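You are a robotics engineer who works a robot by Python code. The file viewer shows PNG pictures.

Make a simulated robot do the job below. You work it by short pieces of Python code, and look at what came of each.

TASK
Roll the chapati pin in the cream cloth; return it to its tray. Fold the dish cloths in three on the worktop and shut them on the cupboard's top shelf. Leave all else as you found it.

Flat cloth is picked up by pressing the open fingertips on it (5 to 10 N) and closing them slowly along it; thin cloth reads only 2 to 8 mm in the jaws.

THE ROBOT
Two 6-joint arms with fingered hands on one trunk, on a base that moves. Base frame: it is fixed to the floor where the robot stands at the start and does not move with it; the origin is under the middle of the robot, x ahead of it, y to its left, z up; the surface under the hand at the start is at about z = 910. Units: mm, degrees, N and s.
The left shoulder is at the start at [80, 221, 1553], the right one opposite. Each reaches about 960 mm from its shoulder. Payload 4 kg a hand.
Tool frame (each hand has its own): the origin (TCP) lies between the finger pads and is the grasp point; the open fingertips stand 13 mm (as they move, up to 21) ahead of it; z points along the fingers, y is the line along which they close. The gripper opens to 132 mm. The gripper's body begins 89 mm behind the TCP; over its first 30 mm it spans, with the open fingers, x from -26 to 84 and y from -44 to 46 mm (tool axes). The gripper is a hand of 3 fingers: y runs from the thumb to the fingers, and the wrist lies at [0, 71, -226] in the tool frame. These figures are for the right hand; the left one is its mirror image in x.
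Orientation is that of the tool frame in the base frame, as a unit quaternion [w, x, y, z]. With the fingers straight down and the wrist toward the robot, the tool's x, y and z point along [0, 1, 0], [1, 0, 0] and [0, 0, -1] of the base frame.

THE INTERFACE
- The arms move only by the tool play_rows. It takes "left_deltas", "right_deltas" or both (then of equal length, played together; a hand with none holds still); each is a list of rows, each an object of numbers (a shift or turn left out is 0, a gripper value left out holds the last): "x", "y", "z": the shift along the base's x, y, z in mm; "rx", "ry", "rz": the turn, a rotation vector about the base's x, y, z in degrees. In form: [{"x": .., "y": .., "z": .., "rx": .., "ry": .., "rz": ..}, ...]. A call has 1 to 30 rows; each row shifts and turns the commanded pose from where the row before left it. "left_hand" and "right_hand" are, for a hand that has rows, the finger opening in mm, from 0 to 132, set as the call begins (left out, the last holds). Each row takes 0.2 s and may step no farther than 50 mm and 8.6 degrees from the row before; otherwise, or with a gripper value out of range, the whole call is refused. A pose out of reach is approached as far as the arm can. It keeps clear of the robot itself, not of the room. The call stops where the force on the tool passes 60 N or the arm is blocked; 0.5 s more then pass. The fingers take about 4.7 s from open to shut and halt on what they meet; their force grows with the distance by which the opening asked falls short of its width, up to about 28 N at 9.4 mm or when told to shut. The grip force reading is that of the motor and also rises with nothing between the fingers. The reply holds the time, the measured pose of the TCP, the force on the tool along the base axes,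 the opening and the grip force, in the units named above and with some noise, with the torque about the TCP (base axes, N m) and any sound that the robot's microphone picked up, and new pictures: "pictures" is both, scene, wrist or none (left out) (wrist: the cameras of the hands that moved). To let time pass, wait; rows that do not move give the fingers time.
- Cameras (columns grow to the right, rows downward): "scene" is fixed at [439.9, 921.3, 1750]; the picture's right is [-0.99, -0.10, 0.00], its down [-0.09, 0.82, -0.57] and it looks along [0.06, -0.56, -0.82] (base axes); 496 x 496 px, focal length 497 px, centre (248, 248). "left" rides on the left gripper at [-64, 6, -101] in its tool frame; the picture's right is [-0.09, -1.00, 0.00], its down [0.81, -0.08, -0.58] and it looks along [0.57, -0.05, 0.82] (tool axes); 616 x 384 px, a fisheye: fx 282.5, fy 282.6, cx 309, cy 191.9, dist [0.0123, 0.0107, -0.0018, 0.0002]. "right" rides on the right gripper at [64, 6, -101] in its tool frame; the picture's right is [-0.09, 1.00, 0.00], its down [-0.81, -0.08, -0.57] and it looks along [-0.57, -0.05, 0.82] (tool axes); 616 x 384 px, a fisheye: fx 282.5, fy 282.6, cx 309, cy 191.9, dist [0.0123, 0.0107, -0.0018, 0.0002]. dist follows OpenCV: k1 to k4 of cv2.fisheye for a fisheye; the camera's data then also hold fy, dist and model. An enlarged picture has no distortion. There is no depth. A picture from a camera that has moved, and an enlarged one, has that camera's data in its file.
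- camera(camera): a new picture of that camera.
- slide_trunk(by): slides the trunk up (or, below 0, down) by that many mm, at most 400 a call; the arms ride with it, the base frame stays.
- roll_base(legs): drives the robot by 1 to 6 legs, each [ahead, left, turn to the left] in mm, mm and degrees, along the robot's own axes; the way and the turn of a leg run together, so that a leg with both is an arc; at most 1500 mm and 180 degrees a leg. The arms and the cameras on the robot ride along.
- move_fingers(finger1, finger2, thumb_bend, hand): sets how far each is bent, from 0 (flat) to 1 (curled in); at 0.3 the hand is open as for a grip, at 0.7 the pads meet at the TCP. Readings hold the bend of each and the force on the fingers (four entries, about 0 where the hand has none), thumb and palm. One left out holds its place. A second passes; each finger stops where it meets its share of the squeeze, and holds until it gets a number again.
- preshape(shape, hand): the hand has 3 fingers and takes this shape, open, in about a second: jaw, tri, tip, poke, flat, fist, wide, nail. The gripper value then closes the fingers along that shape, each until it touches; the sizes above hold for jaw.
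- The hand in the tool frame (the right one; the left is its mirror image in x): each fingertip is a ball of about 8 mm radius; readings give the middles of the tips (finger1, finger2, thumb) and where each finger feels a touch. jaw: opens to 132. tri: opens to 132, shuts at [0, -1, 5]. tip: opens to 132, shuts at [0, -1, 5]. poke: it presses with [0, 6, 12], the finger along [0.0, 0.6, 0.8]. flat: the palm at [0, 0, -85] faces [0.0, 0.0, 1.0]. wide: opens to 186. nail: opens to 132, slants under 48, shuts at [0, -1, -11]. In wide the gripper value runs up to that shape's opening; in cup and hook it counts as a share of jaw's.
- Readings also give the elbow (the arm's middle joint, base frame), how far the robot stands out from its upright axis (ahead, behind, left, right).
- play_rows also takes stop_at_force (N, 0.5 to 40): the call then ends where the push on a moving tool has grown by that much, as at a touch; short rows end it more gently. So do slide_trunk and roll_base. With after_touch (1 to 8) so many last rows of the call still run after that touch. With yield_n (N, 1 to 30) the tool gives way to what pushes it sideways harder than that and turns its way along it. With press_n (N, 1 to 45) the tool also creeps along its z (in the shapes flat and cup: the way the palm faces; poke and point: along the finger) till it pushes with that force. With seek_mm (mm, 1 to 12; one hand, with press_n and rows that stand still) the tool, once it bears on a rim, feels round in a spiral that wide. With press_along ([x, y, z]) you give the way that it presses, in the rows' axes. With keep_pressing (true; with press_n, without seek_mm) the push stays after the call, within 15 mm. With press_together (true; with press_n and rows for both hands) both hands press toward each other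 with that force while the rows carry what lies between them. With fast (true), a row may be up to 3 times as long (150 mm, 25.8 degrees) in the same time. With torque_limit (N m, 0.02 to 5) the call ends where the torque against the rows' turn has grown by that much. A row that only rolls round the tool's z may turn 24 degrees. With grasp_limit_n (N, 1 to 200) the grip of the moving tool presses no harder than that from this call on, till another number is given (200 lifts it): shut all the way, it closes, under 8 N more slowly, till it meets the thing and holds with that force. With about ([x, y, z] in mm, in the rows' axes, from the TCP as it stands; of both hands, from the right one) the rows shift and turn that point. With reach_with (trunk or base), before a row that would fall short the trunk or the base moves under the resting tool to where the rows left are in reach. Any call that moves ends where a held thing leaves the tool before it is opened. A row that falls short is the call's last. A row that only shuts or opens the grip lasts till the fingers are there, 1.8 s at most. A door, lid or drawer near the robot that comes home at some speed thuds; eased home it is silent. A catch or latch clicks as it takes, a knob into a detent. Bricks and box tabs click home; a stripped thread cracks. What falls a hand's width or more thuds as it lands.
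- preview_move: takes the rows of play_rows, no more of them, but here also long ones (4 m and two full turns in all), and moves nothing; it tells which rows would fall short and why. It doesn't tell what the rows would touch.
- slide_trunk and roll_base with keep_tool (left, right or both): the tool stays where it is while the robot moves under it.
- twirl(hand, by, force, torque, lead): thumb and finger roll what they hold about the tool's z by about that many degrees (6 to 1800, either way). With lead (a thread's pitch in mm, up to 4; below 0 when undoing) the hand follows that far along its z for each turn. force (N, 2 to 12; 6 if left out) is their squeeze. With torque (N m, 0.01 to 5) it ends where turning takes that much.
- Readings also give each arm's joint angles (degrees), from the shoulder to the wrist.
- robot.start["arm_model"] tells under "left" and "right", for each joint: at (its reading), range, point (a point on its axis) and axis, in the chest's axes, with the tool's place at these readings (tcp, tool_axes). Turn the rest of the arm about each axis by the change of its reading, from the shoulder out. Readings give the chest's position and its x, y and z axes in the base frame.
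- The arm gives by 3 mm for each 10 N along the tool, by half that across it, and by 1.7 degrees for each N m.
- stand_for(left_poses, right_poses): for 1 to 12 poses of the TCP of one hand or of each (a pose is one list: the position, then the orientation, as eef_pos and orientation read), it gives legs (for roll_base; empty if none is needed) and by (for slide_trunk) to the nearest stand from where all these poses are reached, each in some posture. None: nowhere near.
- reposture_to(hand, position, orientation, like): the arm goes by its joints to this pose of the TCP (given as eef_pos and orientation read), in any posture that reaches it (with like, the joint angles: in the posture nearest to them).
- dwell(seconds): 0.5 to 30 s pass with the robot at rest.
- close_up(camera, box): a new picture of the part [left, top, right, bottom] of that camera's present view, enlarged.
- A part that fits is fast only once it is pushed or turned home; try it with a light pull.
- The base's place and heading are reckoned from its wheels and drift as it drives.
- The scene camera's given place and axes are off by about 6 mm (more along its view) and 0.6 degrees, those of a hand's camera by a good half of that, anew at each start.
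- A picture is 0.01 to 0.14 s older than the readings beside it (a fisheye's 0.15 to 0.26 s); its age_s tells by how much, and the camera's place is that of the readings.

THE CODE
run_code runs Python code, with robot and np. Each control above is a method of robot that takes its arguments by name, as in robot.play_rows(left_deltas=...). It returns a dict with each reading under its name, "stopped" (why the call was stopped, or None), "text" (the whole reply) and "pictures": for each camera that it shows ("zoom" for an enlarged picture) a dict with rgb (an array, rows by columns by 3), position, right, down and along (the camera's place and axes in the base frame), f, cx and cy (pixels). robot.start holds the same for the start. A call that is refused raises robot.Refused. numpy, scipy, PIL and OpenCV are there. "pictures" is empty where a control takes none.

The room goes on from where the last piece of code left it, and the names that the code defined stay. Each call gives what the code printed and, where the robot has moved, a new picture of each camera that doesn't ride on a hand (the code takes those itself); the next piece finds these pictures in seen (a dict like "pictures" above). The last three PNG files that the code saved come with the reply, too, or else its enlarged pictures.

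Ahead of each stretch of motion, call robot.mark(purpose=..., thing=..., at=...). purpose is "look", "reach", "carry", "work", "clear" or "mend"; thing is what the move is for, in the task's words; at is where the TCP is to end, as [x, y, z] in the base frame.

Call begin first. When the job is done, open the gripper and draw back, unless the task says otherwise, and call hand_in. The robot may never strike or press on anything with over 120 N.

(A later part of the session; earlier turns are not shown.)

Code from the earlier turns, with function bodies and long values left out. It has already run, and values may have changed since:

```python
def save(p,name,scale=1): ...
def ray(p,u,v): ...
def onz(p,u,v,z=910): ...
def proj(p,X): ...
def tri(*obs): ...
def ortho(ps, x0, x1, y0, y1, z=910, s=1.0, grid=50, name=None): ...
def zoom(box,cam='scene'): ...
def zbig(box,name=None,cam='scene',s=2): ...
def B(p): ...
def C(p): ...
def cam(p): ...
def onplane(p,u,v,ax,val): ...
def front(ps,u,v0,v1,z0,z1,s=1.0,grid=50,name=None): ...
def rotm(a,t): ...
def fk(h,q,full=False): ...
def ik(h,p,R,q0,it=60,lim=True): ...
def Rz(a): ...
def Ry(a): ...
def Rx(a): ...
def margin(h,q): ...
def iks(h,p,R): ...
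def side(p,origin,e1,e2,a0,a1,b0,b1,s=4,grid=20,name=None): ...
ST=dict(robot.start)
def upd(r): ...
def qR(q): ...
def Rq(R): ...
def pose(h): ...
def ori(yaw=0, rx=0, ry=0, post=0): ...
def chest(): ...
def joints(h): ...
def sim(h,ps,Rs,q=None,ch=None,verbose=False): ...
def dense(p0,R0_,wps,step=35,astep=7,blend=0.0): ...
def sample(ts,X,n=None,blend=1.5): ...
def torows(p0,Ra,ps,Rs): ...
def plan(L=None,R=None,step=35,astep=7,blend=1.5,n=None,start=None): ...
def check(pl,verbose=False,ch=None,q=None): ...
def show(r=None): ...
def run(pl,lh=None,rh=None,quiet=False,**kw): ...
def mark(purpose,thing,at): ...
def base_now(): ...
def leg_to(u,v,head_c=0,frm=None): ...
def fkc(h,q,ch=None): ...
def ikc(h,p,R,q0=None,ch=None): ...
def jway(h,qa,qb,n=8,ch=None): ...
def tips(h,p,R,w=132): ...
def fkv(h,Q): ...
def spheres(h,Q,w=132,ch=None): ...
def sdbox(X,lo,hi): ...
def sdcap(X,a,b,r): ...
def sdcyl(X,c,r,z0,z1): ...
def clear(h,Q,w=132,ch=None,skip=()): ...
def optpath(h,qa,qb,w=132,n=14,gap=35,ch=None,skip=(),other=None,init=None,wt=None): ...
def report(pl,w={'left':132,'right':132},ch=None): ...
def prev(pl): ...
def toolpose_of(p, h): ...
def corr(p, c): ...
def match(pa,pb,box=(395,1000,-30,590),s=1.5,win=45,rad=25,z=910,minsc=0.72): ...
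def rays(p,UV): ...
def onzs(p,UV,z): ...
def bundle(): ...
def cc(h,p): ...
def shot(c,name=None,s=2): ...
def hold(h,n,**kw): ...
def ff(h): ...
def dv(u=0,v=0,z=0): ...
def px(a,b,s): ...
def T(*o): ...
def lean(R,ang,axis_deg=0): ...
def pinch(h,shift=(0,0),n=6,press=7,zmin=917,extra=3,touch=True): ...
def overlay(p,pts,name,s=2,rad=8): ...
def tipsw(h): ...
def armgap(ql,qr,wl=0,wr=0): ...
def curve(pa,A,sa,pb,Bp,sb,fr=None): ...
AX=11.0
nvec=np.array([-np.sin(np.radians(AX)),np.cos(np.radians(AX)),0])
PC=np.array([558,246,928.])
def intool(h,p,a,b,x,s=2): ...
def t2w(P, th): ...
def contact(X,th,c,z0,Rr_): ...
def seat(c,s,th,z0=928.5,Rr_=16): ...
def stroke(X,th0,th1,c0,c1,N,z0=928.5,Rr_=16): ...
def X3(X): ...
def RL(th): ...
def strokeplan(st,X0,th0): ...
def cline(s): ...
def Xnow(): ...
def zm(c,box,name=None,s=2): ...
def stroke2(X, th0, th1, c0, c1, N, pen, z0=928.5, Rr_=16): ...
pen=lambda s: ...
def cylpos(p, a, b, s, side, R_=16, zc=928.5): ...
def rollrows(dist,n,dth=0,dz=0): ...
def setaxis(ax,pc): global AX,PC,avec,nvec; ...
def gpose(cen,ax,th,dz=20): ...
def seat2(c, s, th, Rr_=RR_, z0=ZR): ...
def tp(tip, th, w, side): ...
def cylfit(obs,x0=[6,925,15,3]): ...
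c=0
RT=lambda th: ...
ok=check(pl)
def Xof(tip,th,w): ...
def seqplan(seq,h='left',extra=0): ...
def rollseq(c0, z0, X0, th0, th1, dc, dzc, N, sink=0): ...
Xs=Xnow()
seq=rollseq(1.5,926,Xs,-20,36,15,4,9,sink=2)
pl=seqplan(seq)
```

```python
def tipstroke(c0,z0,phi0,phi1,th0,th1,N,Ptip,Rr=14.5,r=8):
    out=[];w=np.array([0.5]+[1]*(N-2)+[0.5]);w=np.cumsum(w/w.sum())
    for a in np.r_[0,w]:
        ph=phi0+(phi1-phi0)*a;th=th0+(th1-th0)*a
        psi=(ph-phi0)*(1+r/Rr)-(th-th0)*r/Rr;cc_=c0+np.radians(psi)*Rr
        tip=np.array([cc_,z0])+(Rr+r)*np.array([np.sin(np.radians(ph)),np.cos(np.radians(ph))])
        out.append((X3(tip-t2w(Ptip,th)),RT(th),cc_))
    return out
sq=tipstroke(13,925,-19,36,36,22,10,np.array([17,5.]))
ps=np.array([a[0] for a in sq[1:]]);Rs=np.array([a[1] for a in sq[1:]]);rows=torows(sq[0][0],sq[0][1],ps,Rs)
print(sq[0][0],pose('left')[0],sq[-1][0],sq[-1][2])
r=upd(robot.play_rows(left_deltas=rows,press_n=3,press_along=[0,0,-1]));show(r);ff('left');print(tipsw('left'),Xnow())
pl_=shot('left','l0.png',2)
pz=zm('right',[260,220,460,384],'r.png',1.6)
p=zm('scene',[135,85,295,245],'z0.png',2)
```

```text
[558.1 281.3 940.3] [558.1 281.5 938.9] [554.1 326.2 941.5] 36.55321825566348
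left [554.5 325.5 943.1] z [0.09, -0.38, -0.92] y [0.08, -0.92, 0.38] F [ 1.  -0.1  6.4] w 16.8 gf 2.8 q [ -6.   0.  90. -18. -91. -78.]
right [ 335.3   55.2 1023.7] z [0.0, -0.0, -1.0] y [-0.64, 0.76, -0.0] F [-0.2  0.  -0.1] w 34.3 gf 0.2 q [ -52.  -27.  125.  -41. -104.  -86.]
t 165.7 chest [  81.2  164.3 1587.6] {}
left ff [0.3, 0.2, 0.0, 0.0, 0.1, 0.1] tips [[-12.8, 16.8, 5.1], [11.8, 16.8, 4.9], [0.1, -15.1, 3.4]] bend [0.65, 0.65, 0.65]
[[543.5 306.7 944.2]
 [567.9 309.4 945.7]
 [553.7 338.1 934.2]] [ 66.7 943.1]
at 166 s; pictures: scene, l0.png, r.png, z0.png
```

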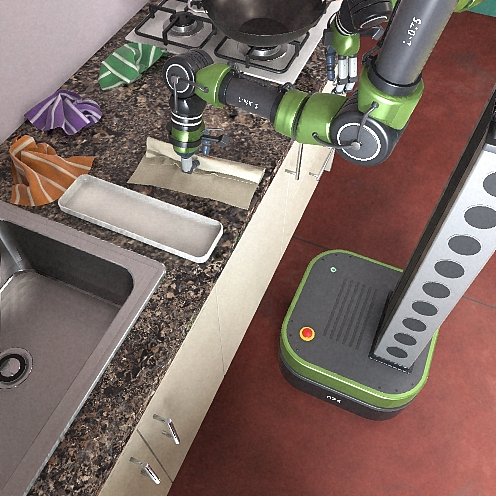

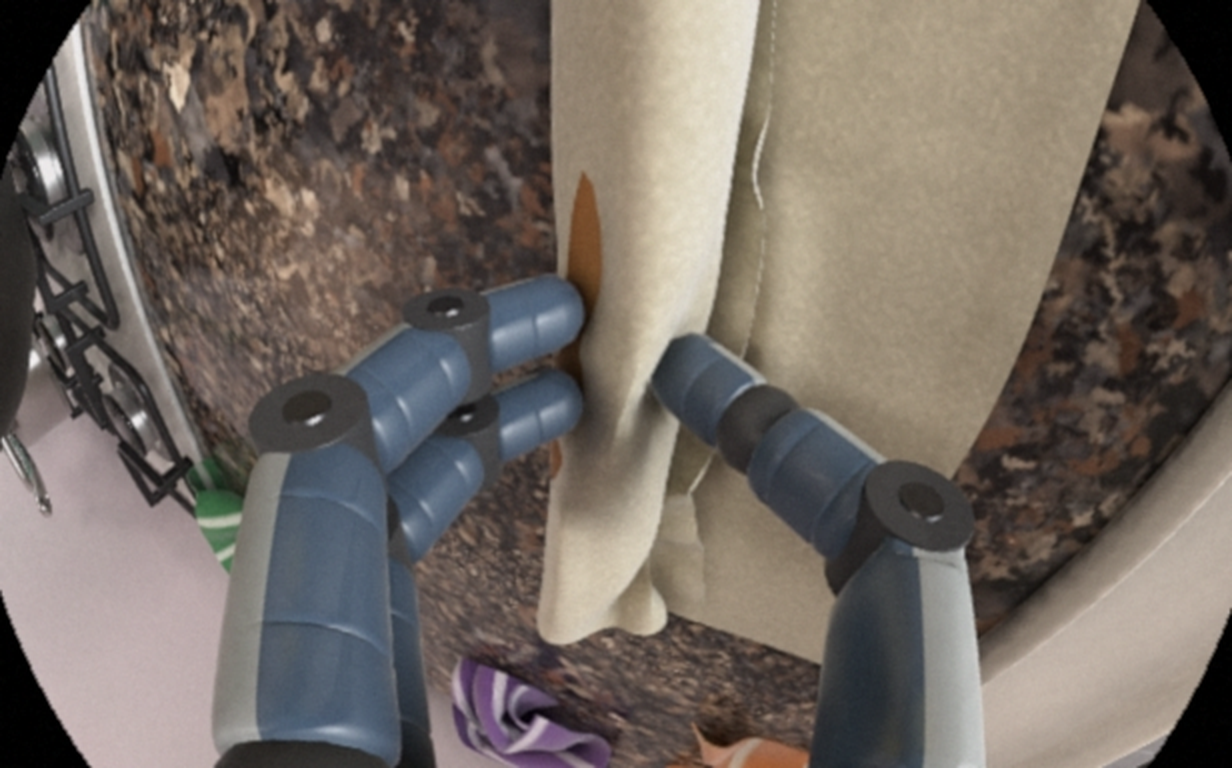

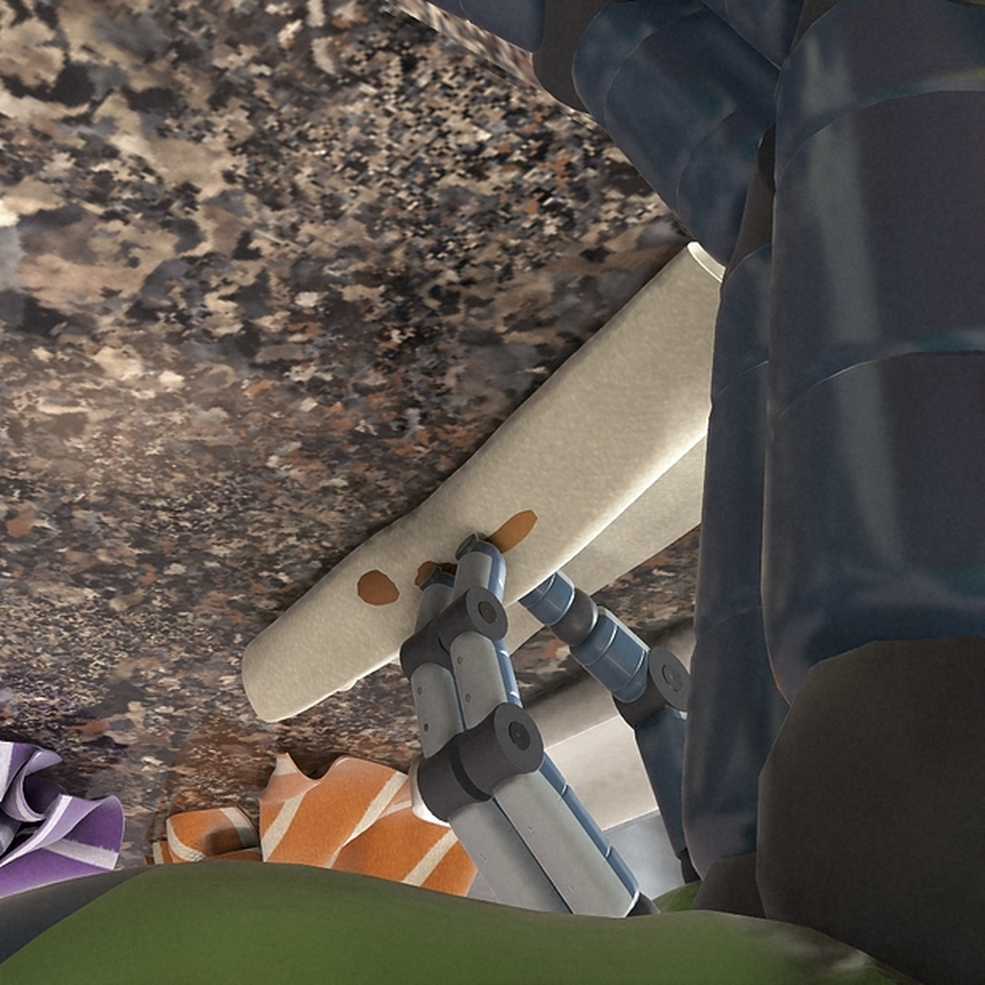

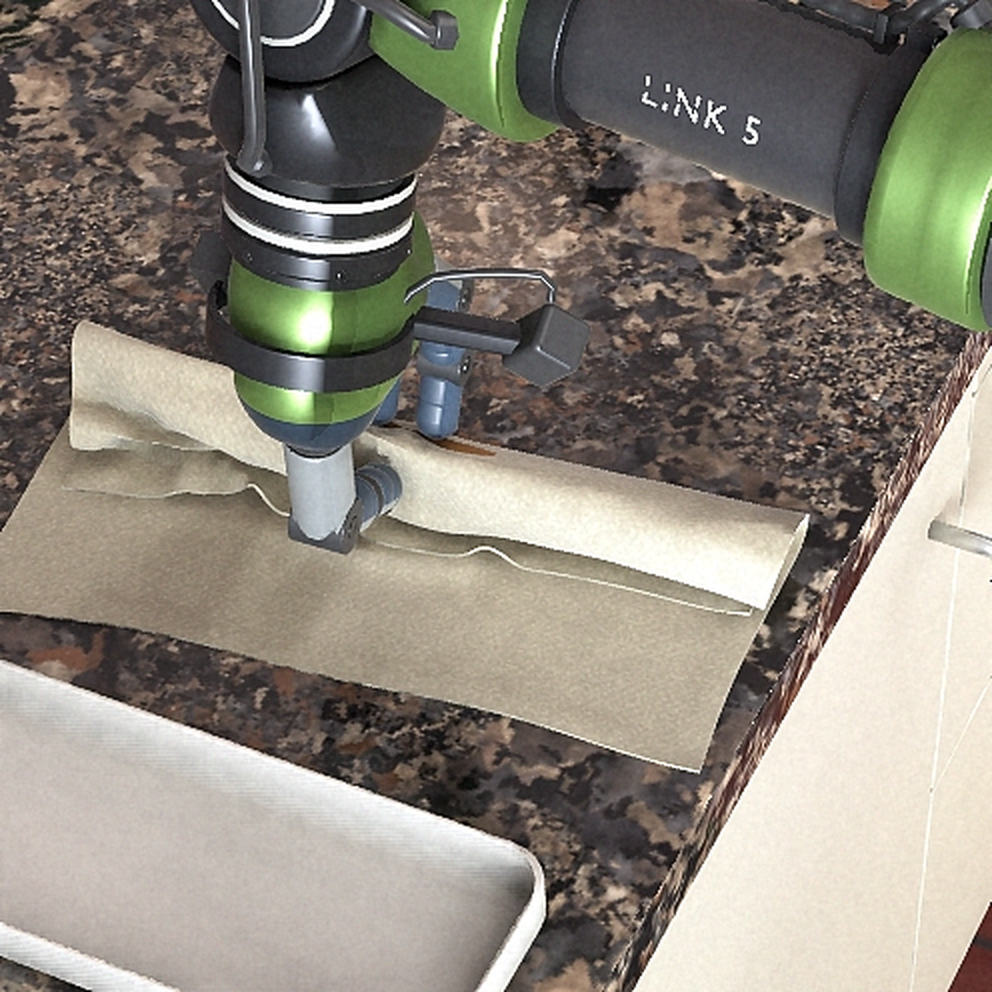

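```python
def pinc(Rr=22):
    t=tipsw('left');f=(t[0]+t[1])/2;th_=t[2]
    a=np.array([(f-PC)@nvec,f[2]]);b=np.array([(th_-PC)@nvec,th_[2]]);d=b-a;L=np.linalg.norm(d);d/=L
    return (a+b)/2+np.array([d[1],-d[0]])*np.sqrt(max(Rr**2-L*L/4,0)),L
def VX(c,th,off,z0=925.5): return np.array([c,z0])-t2w(np.array([0,off+4.3]),th)
def ease(N):
    w=np.array([0.5]+[1]*(N-2)+[0.5]);return np.cumsum(w/w.sum())
def vroll(c,th0,th1,dc,off0,off1,N,z0=925.5,pre=2,w=10):
    seq=[(X3(VX(c,th0,off0,z0)),RT(th0))]*pre
    for a in ease(N):
        th=th0+(th1-th0)*a;seq.append((X3(VX(c+dc*a,th,off0+(off1-off0)*a,z0)),RT(th)))
    pl=seqplan(seq);check(pl);r=run(pl,lh=w,grasp_limit_n=10,quiet=True)
    print('rolled',r['stopped'],'w',ST['left_gripper_width'] if 'left_gripper_width' in ST else '', 'F',np.round(C(ST['left_wrist_force']),1),'pin',pinc());return r
def vback(c,th0,th1,off0,off1,N,z0=925.5,w=30,up=9):
    seq=[(X3(VX(c,th0,off0,z0)+[0.5,2]),RT(th0))]
    for i,a in enumerate(ease(N)):
        th=th0+(th1-th0)*a;h=up*np.sin(np.pi*min(1,(i+1.5)/(N+0.5)))**0.6 if i<N-1 else 0
        seq.append((X3(VX(c,th,off0+(off1-off0)*a,z0)+[0,h]),RT(th)))
    seq[-1]=(X3(VX(c,th1,off1,z0)+[0,1.5]),RT(th1))
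    pl=seqplan(seq);check(pl);r=run(pl,lh=w,quiet=True);print('back',r['stopped'],np.round(C(ST['left_wrist_force']),1));return r
print(pinc(),[k for k in ST if 'left' in k])
c=pinc()[0][0]
mark('work','roll the chapati pin in the cream cloth',X3(VX(c+6,45,13)))
r=vroll(c,22,45,6,14,13.5,5,pre=1);show(r)
pl_=shot('left','l0.png',2)
p=zm('scene',[115,100,275,260],'z0.png',2)
```

```text
(array([ 59.2, 925.3]), np.float64(31.94110484251351)) ['left_eef_pos', 'left_orientation', 'left_wrist_force', 'left_wrist_torque', 'left_grip_width', 'left_gripper_force', 'left_shape', 'left_bend', 'left_finger forces', 'left_fingertips', 'left_joint angles', 'left_elbow', 'trunk travel left (down, up)', "left joints allow a turn about the tool's z of", 'left_touch', 'left_mean force', 'stopped in row 7 (left hand)', 'stopped in row 6 (left hand)', 'left hand out of reach, approached as far as the arm can', 'stopped in row 4 (left hand)']
left rows 6 maxerr 0.0 margin [ 98.  66.  58. 146.  24.  79.] qend [  9.   1.  84.   6. -83. -93.] dq 6 minelbow z 1214 minwrist z 1147
rolled None w  F [ 0.8 -0.3  6.8] pin (array([ 64.2, 925.1]), np.float64(28.57410659999182))
left [553.9 337.9 939.3] z [0.11, -0.7, -0.7] y [0.06, -0.7, 0.71] F [ 0.8 -0.3  6.8] w 14.3 gf 5.2 q [  9.   0.  85.   6. -84. -93.]
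right [ 335.1   55.5 1023.7] z [0.0, -0.0, -1.0] y [-0.64, 0.76, -0.0] F [-0.2 -0.3 -0.6] w 34.3 gf 0.0 q [ -52.  -27.  125.  -41. -104.  -86.]
t 167.5 chest [  81.   164.7 1587.6] {}
at 168 s; pictures: scene, l0.png, z0.png
```

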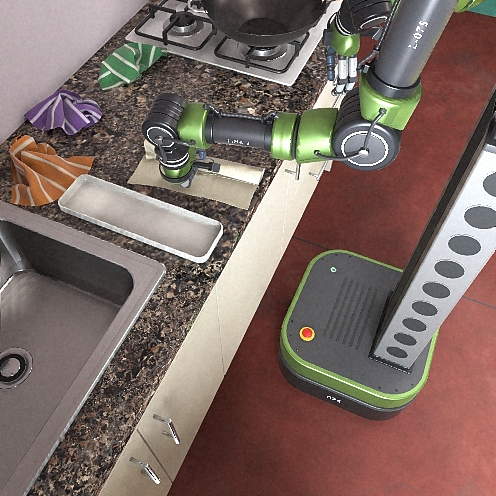

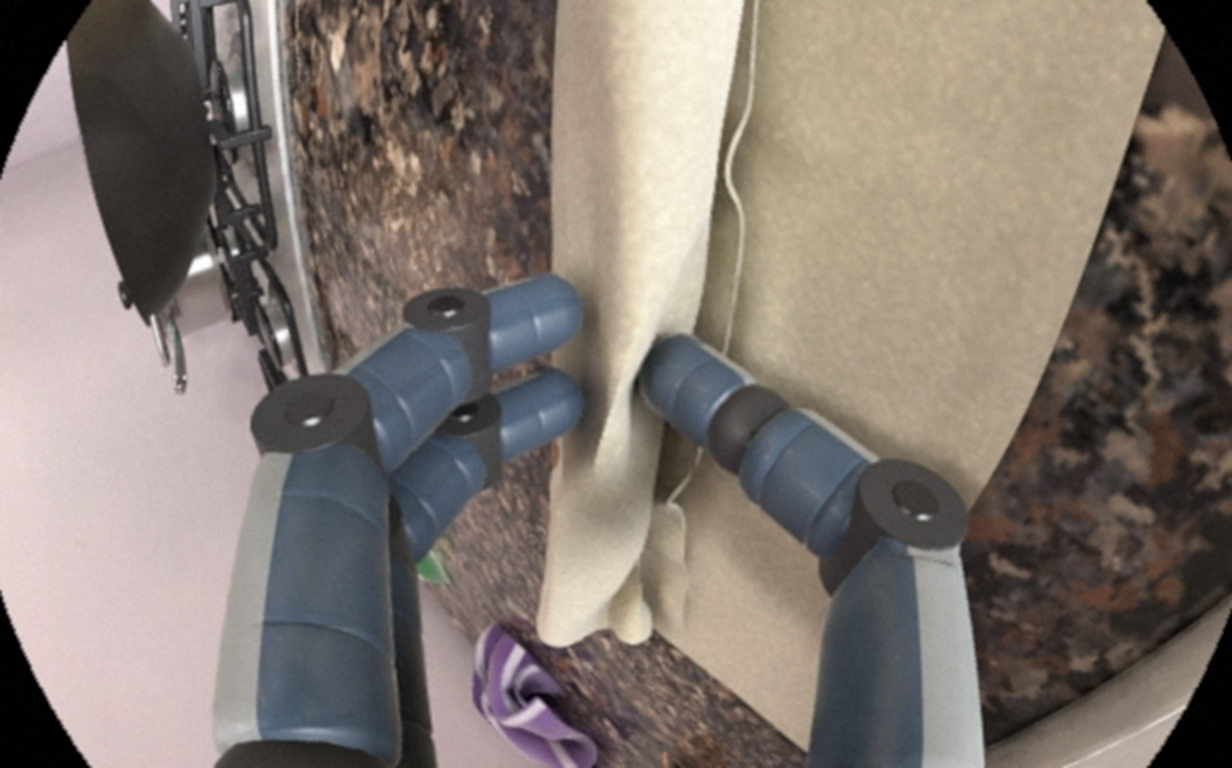

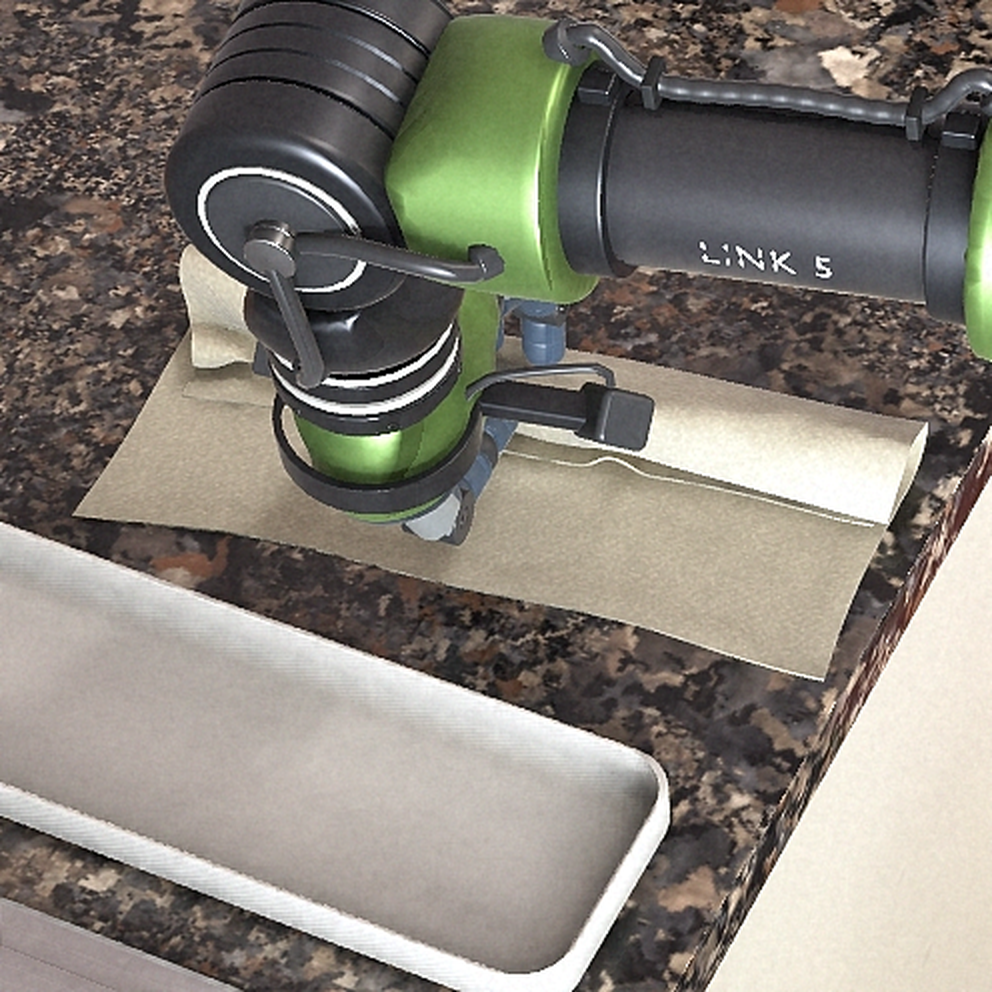

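```python
c=64.5
mark('work','roll the chapati pin in the cream cloth',X3(VX(c,-23,11)))
r=vback(c,45,-23,15.5,11,10,w=34);show(r)
pl_=shot('left','l0.png',2)
p=zm('scene',[115,100,275,260],'z0.png',2)
```

```text
left rows 11 maxerr 0.0 margin [ 78.  66.  56. 110.   5.  79.] qend [ -29.   15.   62.  -54. -110.  -60.] dq 8 minelbow z 1213 minwrist z 1122
back None [ 1.1  8.3 35.5]
left [555.4 314.3 951. ] z [0.02, 0.39, -0.92] y [0.09, -0.92, -0.38] F [ 1.1  8.3 35.5] w 29.8 gf 0.1 q [ -30.   14.   65.  -54. -112.  -60.]
right [ 333.    54.6 1023.6] z [0.0, 0.0, -1.0] y [-0.64, 0.76, -0.0] F [ 0.3  0.1 -0.3] w 34.3 gf 0.0 q [ -52.  -27.  125.  -40. -104.  -86.]
t 170.4 chest [  77.6  164.  1587.9] {}
at 170 s; pictures: scene, l0.png, z0.png
```

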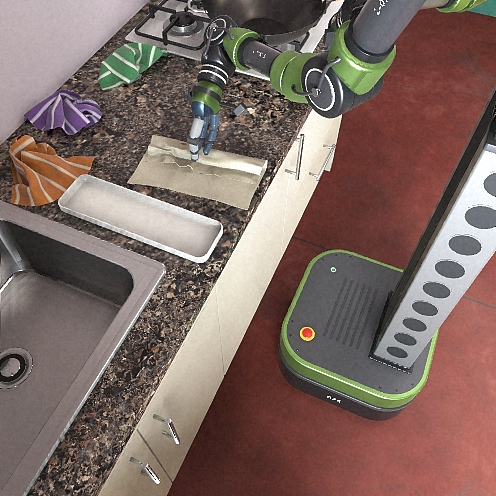

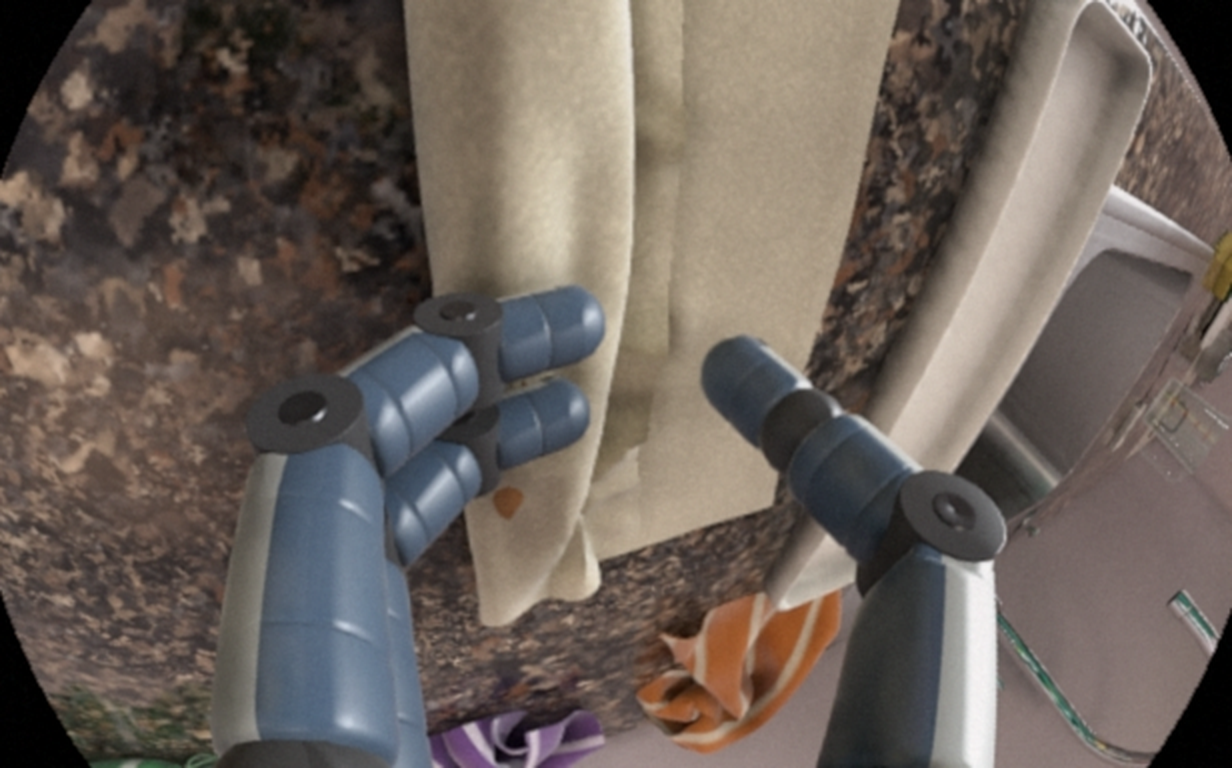

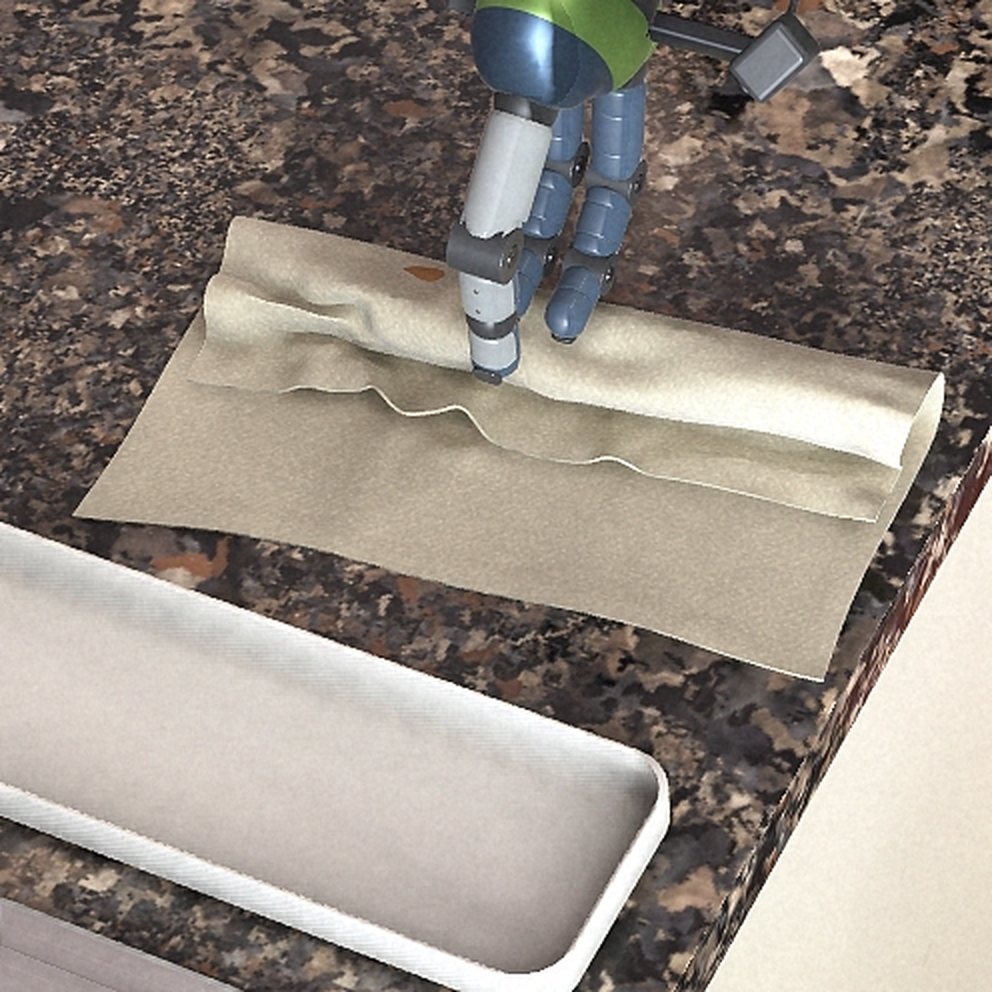

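```python
mark('mend','the rolled cream cloth that ran back',X3([40,958]))
r=upd(robot.play_rows(left_deltas=[dv(0,0,9),dv(0,-3,7),dv(0.5,-7,2),dv(0.5,-5,0)],left_hand=44));show(r)
pl_=shot('left','l0.png',2)
p=zm('scene',[115,100,275,260],'z0.png',2)
pz=zm('right',[260,220,460,384],'r.png',1.6)
```

```text
left [556.3 299.5 966.1] z [0.03, 0.38, -0.92] y [0.09, -0.92, -0.38] F [ 2.1  7.3 24.4] w 50.8 gf 0.1 q [ -31.   14.   67.  -54. -114.  -62.]
right [ 334.    54.7 1023.9] z [0.0, -0.0, -1.0] y [-0.64, 0.76, -0.0] F [-0.4 -0.2 -0.4] w 34.3 gf 0.0 q [ -52.  -27.  125.  -41. -104.  -86.]
t 171.8 chest [  79.1  164.2 1587.6] {}
at 173 s; pictures: scene, l0.png, z0.png, r.png
```

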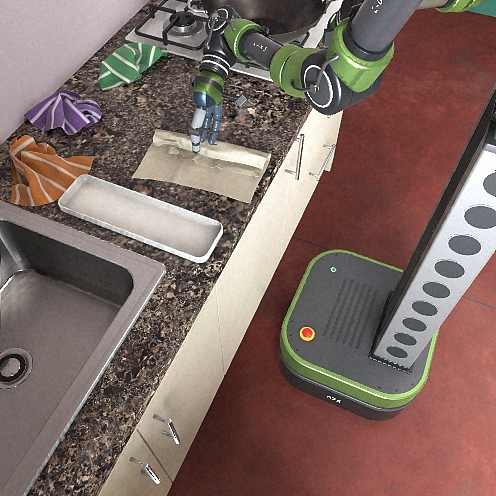

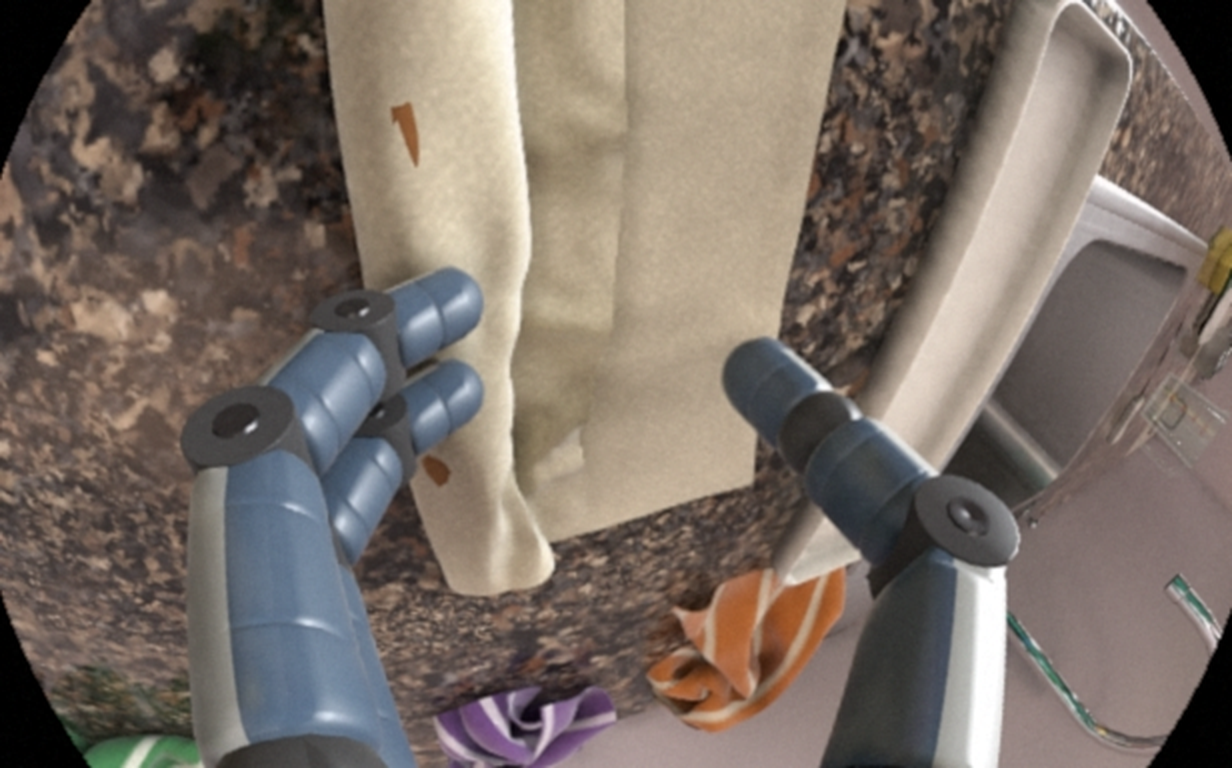

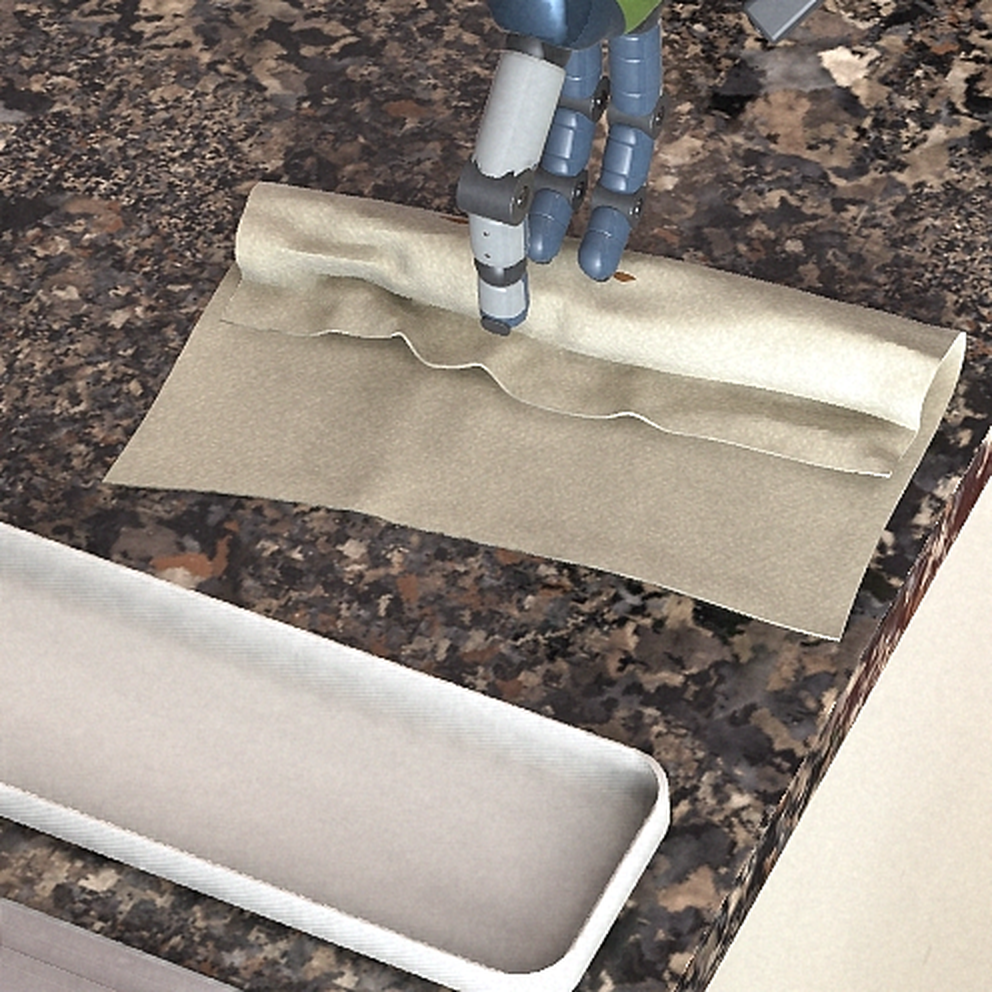

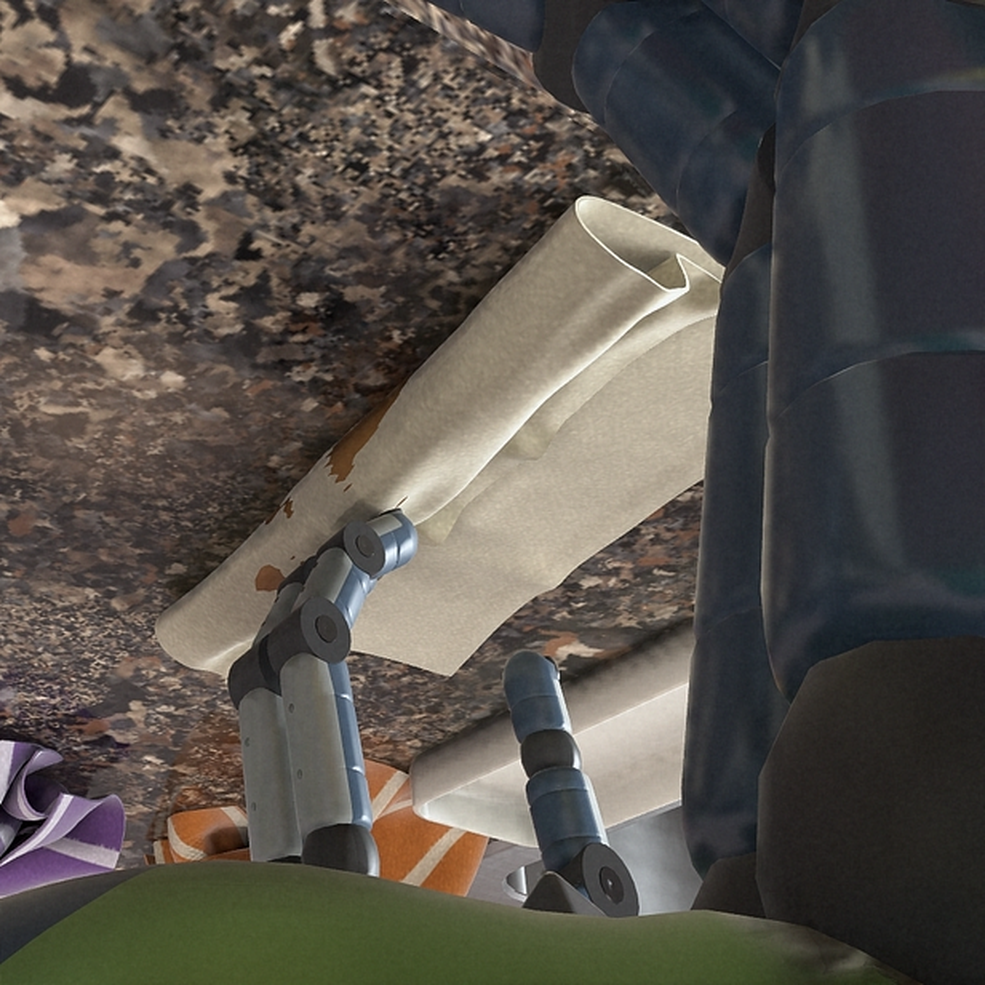

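```python
r=upd(robot.play_rows(left_deltas=[dv(0,0,6),dv(0,0,8),dv(0,0,6)]));show(r);print(tipsw('left'))
pl_=shot('left','l0.png',2)
p=zm('scene',[115,100,275,260],'z0.png',2)
pz=zm('right',[260,220,460,384],'r.png',1.6)
```

```text
left [556.5 301.8 971.7] z [0.01, 0.39, -0.92] y [0.08, -0.92, -0.39] F [2.5 3.3 1.7] w 43.5 gf 0.1 q [ -31.   14.   68.  -56. -115.  -63.]
right [ 335.6   54.6 1023.7] z [0.0, 0.0, -1.0] y [-0.64, 0.76, -0.0] F [-0.2 -0.1 -0.7] w 34.3 gf 0.1 q [ -52.  -27.  126.  -41. -104.  -86.]
t 174.0 chest [  82.1  164.  1587.6] {}
[[547.  274.8 953.7]
 [571.3 277.  956.5]
 [553.9 331.8 979.9]]
at 174 s; pictures: scene, l0.png, z0.png, r.png
```

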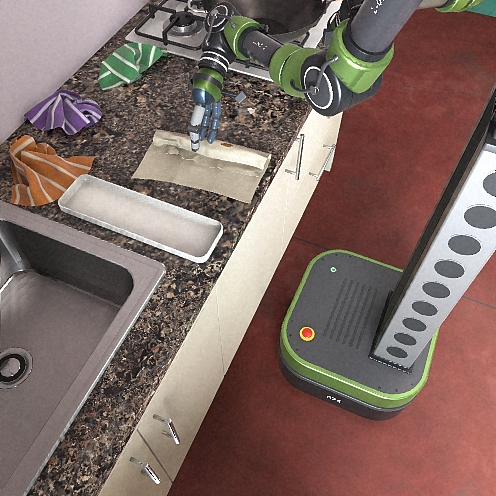

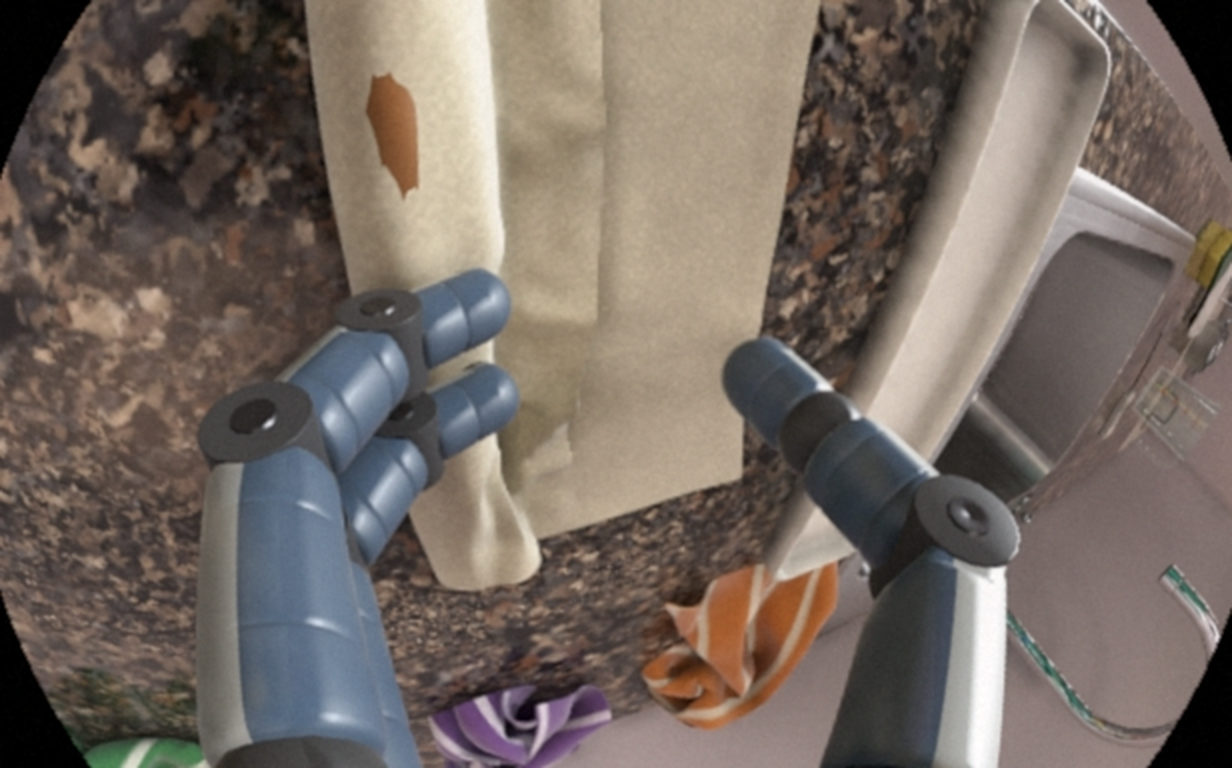

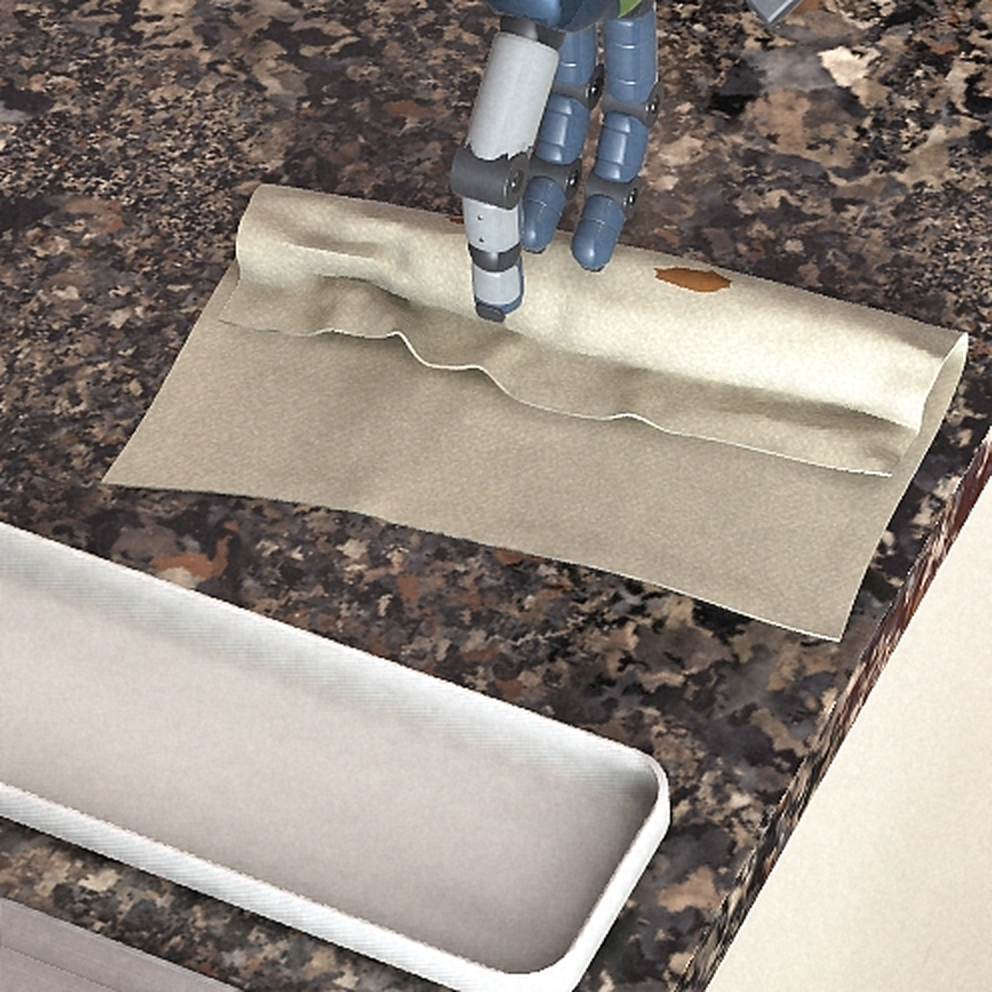

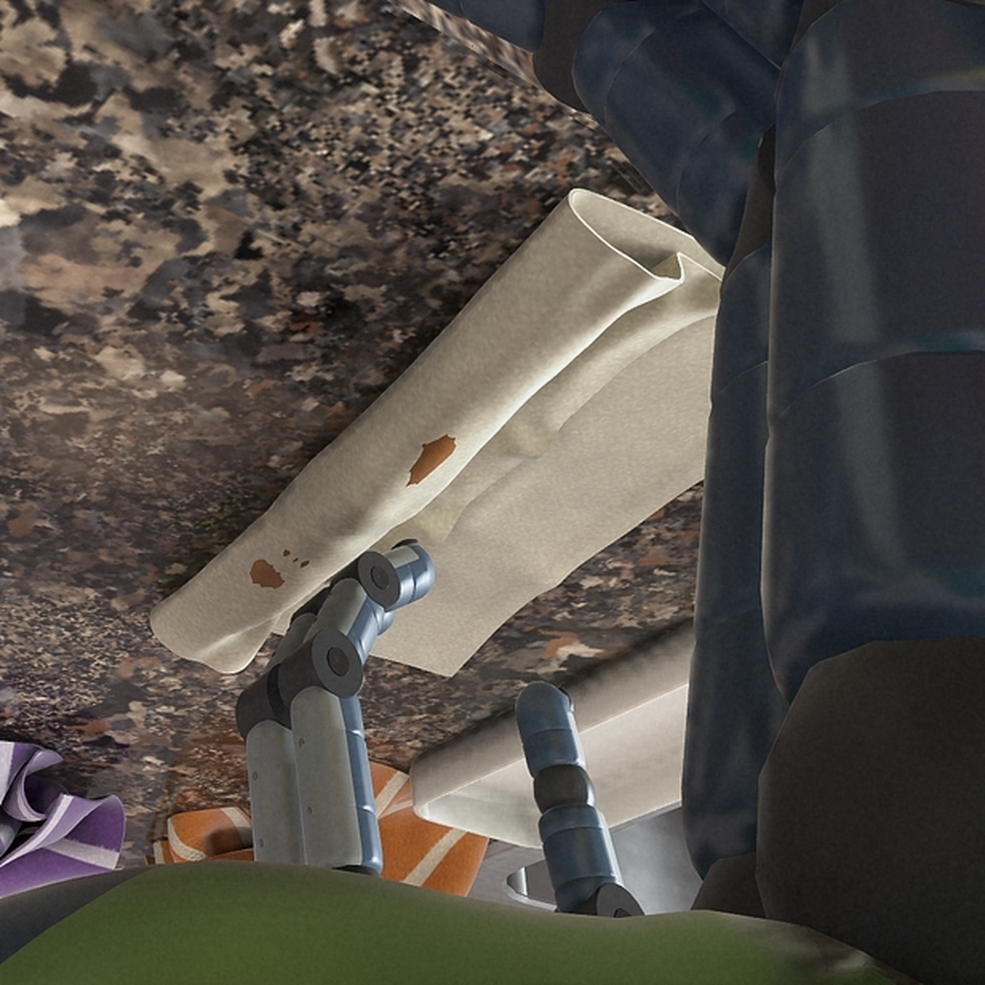

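```python
obs=[(pl_,a,b,2) for a,b in [(308,20),(330,170),(350,280),(488,20),(497,170),(500,250)]]+[(pz,a,b,1.6) for a,b in [(470,325),(360,415),(270,510),(590,350),(490,435),(390,530)]]
print(cylfit(obs))
print(T((pl_,385,75,2),(pz,452,437,1.6)),T((pl_,408,195,2),(pz,410,485,1.6)))
for a,b in [(105,483),(330,507),(560,562),(838,638)]: print('tail',onz(p,*px(a,b,2),913))
for a,b in [(220,322),(400,336),(630,414),(890,473)]: print('hem',onz(p,*px(a,b,2),916))
for a,b in [(815,20),(785,200),(742,480),(602,20),(598,300)]: print('L',onz(pl_,*px(a,b,2),913))
o=ortho([p],380,740,200,480,z=915,s=2.5,grid=20,name='o1.png')
```

```text
(array([ 18.3, 926.7,  17. ,   8.9]), array([ 1.4,  1.6,  2.5,  2.3,  2.5,  1.7, -4.3,  0.1, -0.8, -2.3, -3. , -1.6]))
(array([501.6, 255.6, 939.1]), array([0.6, 0.6])) (array([526.9, 260.6, 941.3]), array([0., 0.]))
tail [673.6 416.1 913. ]
tail [594.  392.7 913. ]
tail [507.  381.9 913. ]
tail [403.  373.1 913. ]
hem [675.5 330.6 916. ]
hem [610.6 309.1 916. ]
hem [514.7 309.5 916. ]
hem [416.3 296.9 916. ]
L [471.9 377.2 913. ]
L [533.7 385.4 913. ]
L [678.3 418.3 913. ]
L [487.3 308.7 913. ]
L [571.4 321.9 913. ]
at 174 s; pictures: o1.png
```

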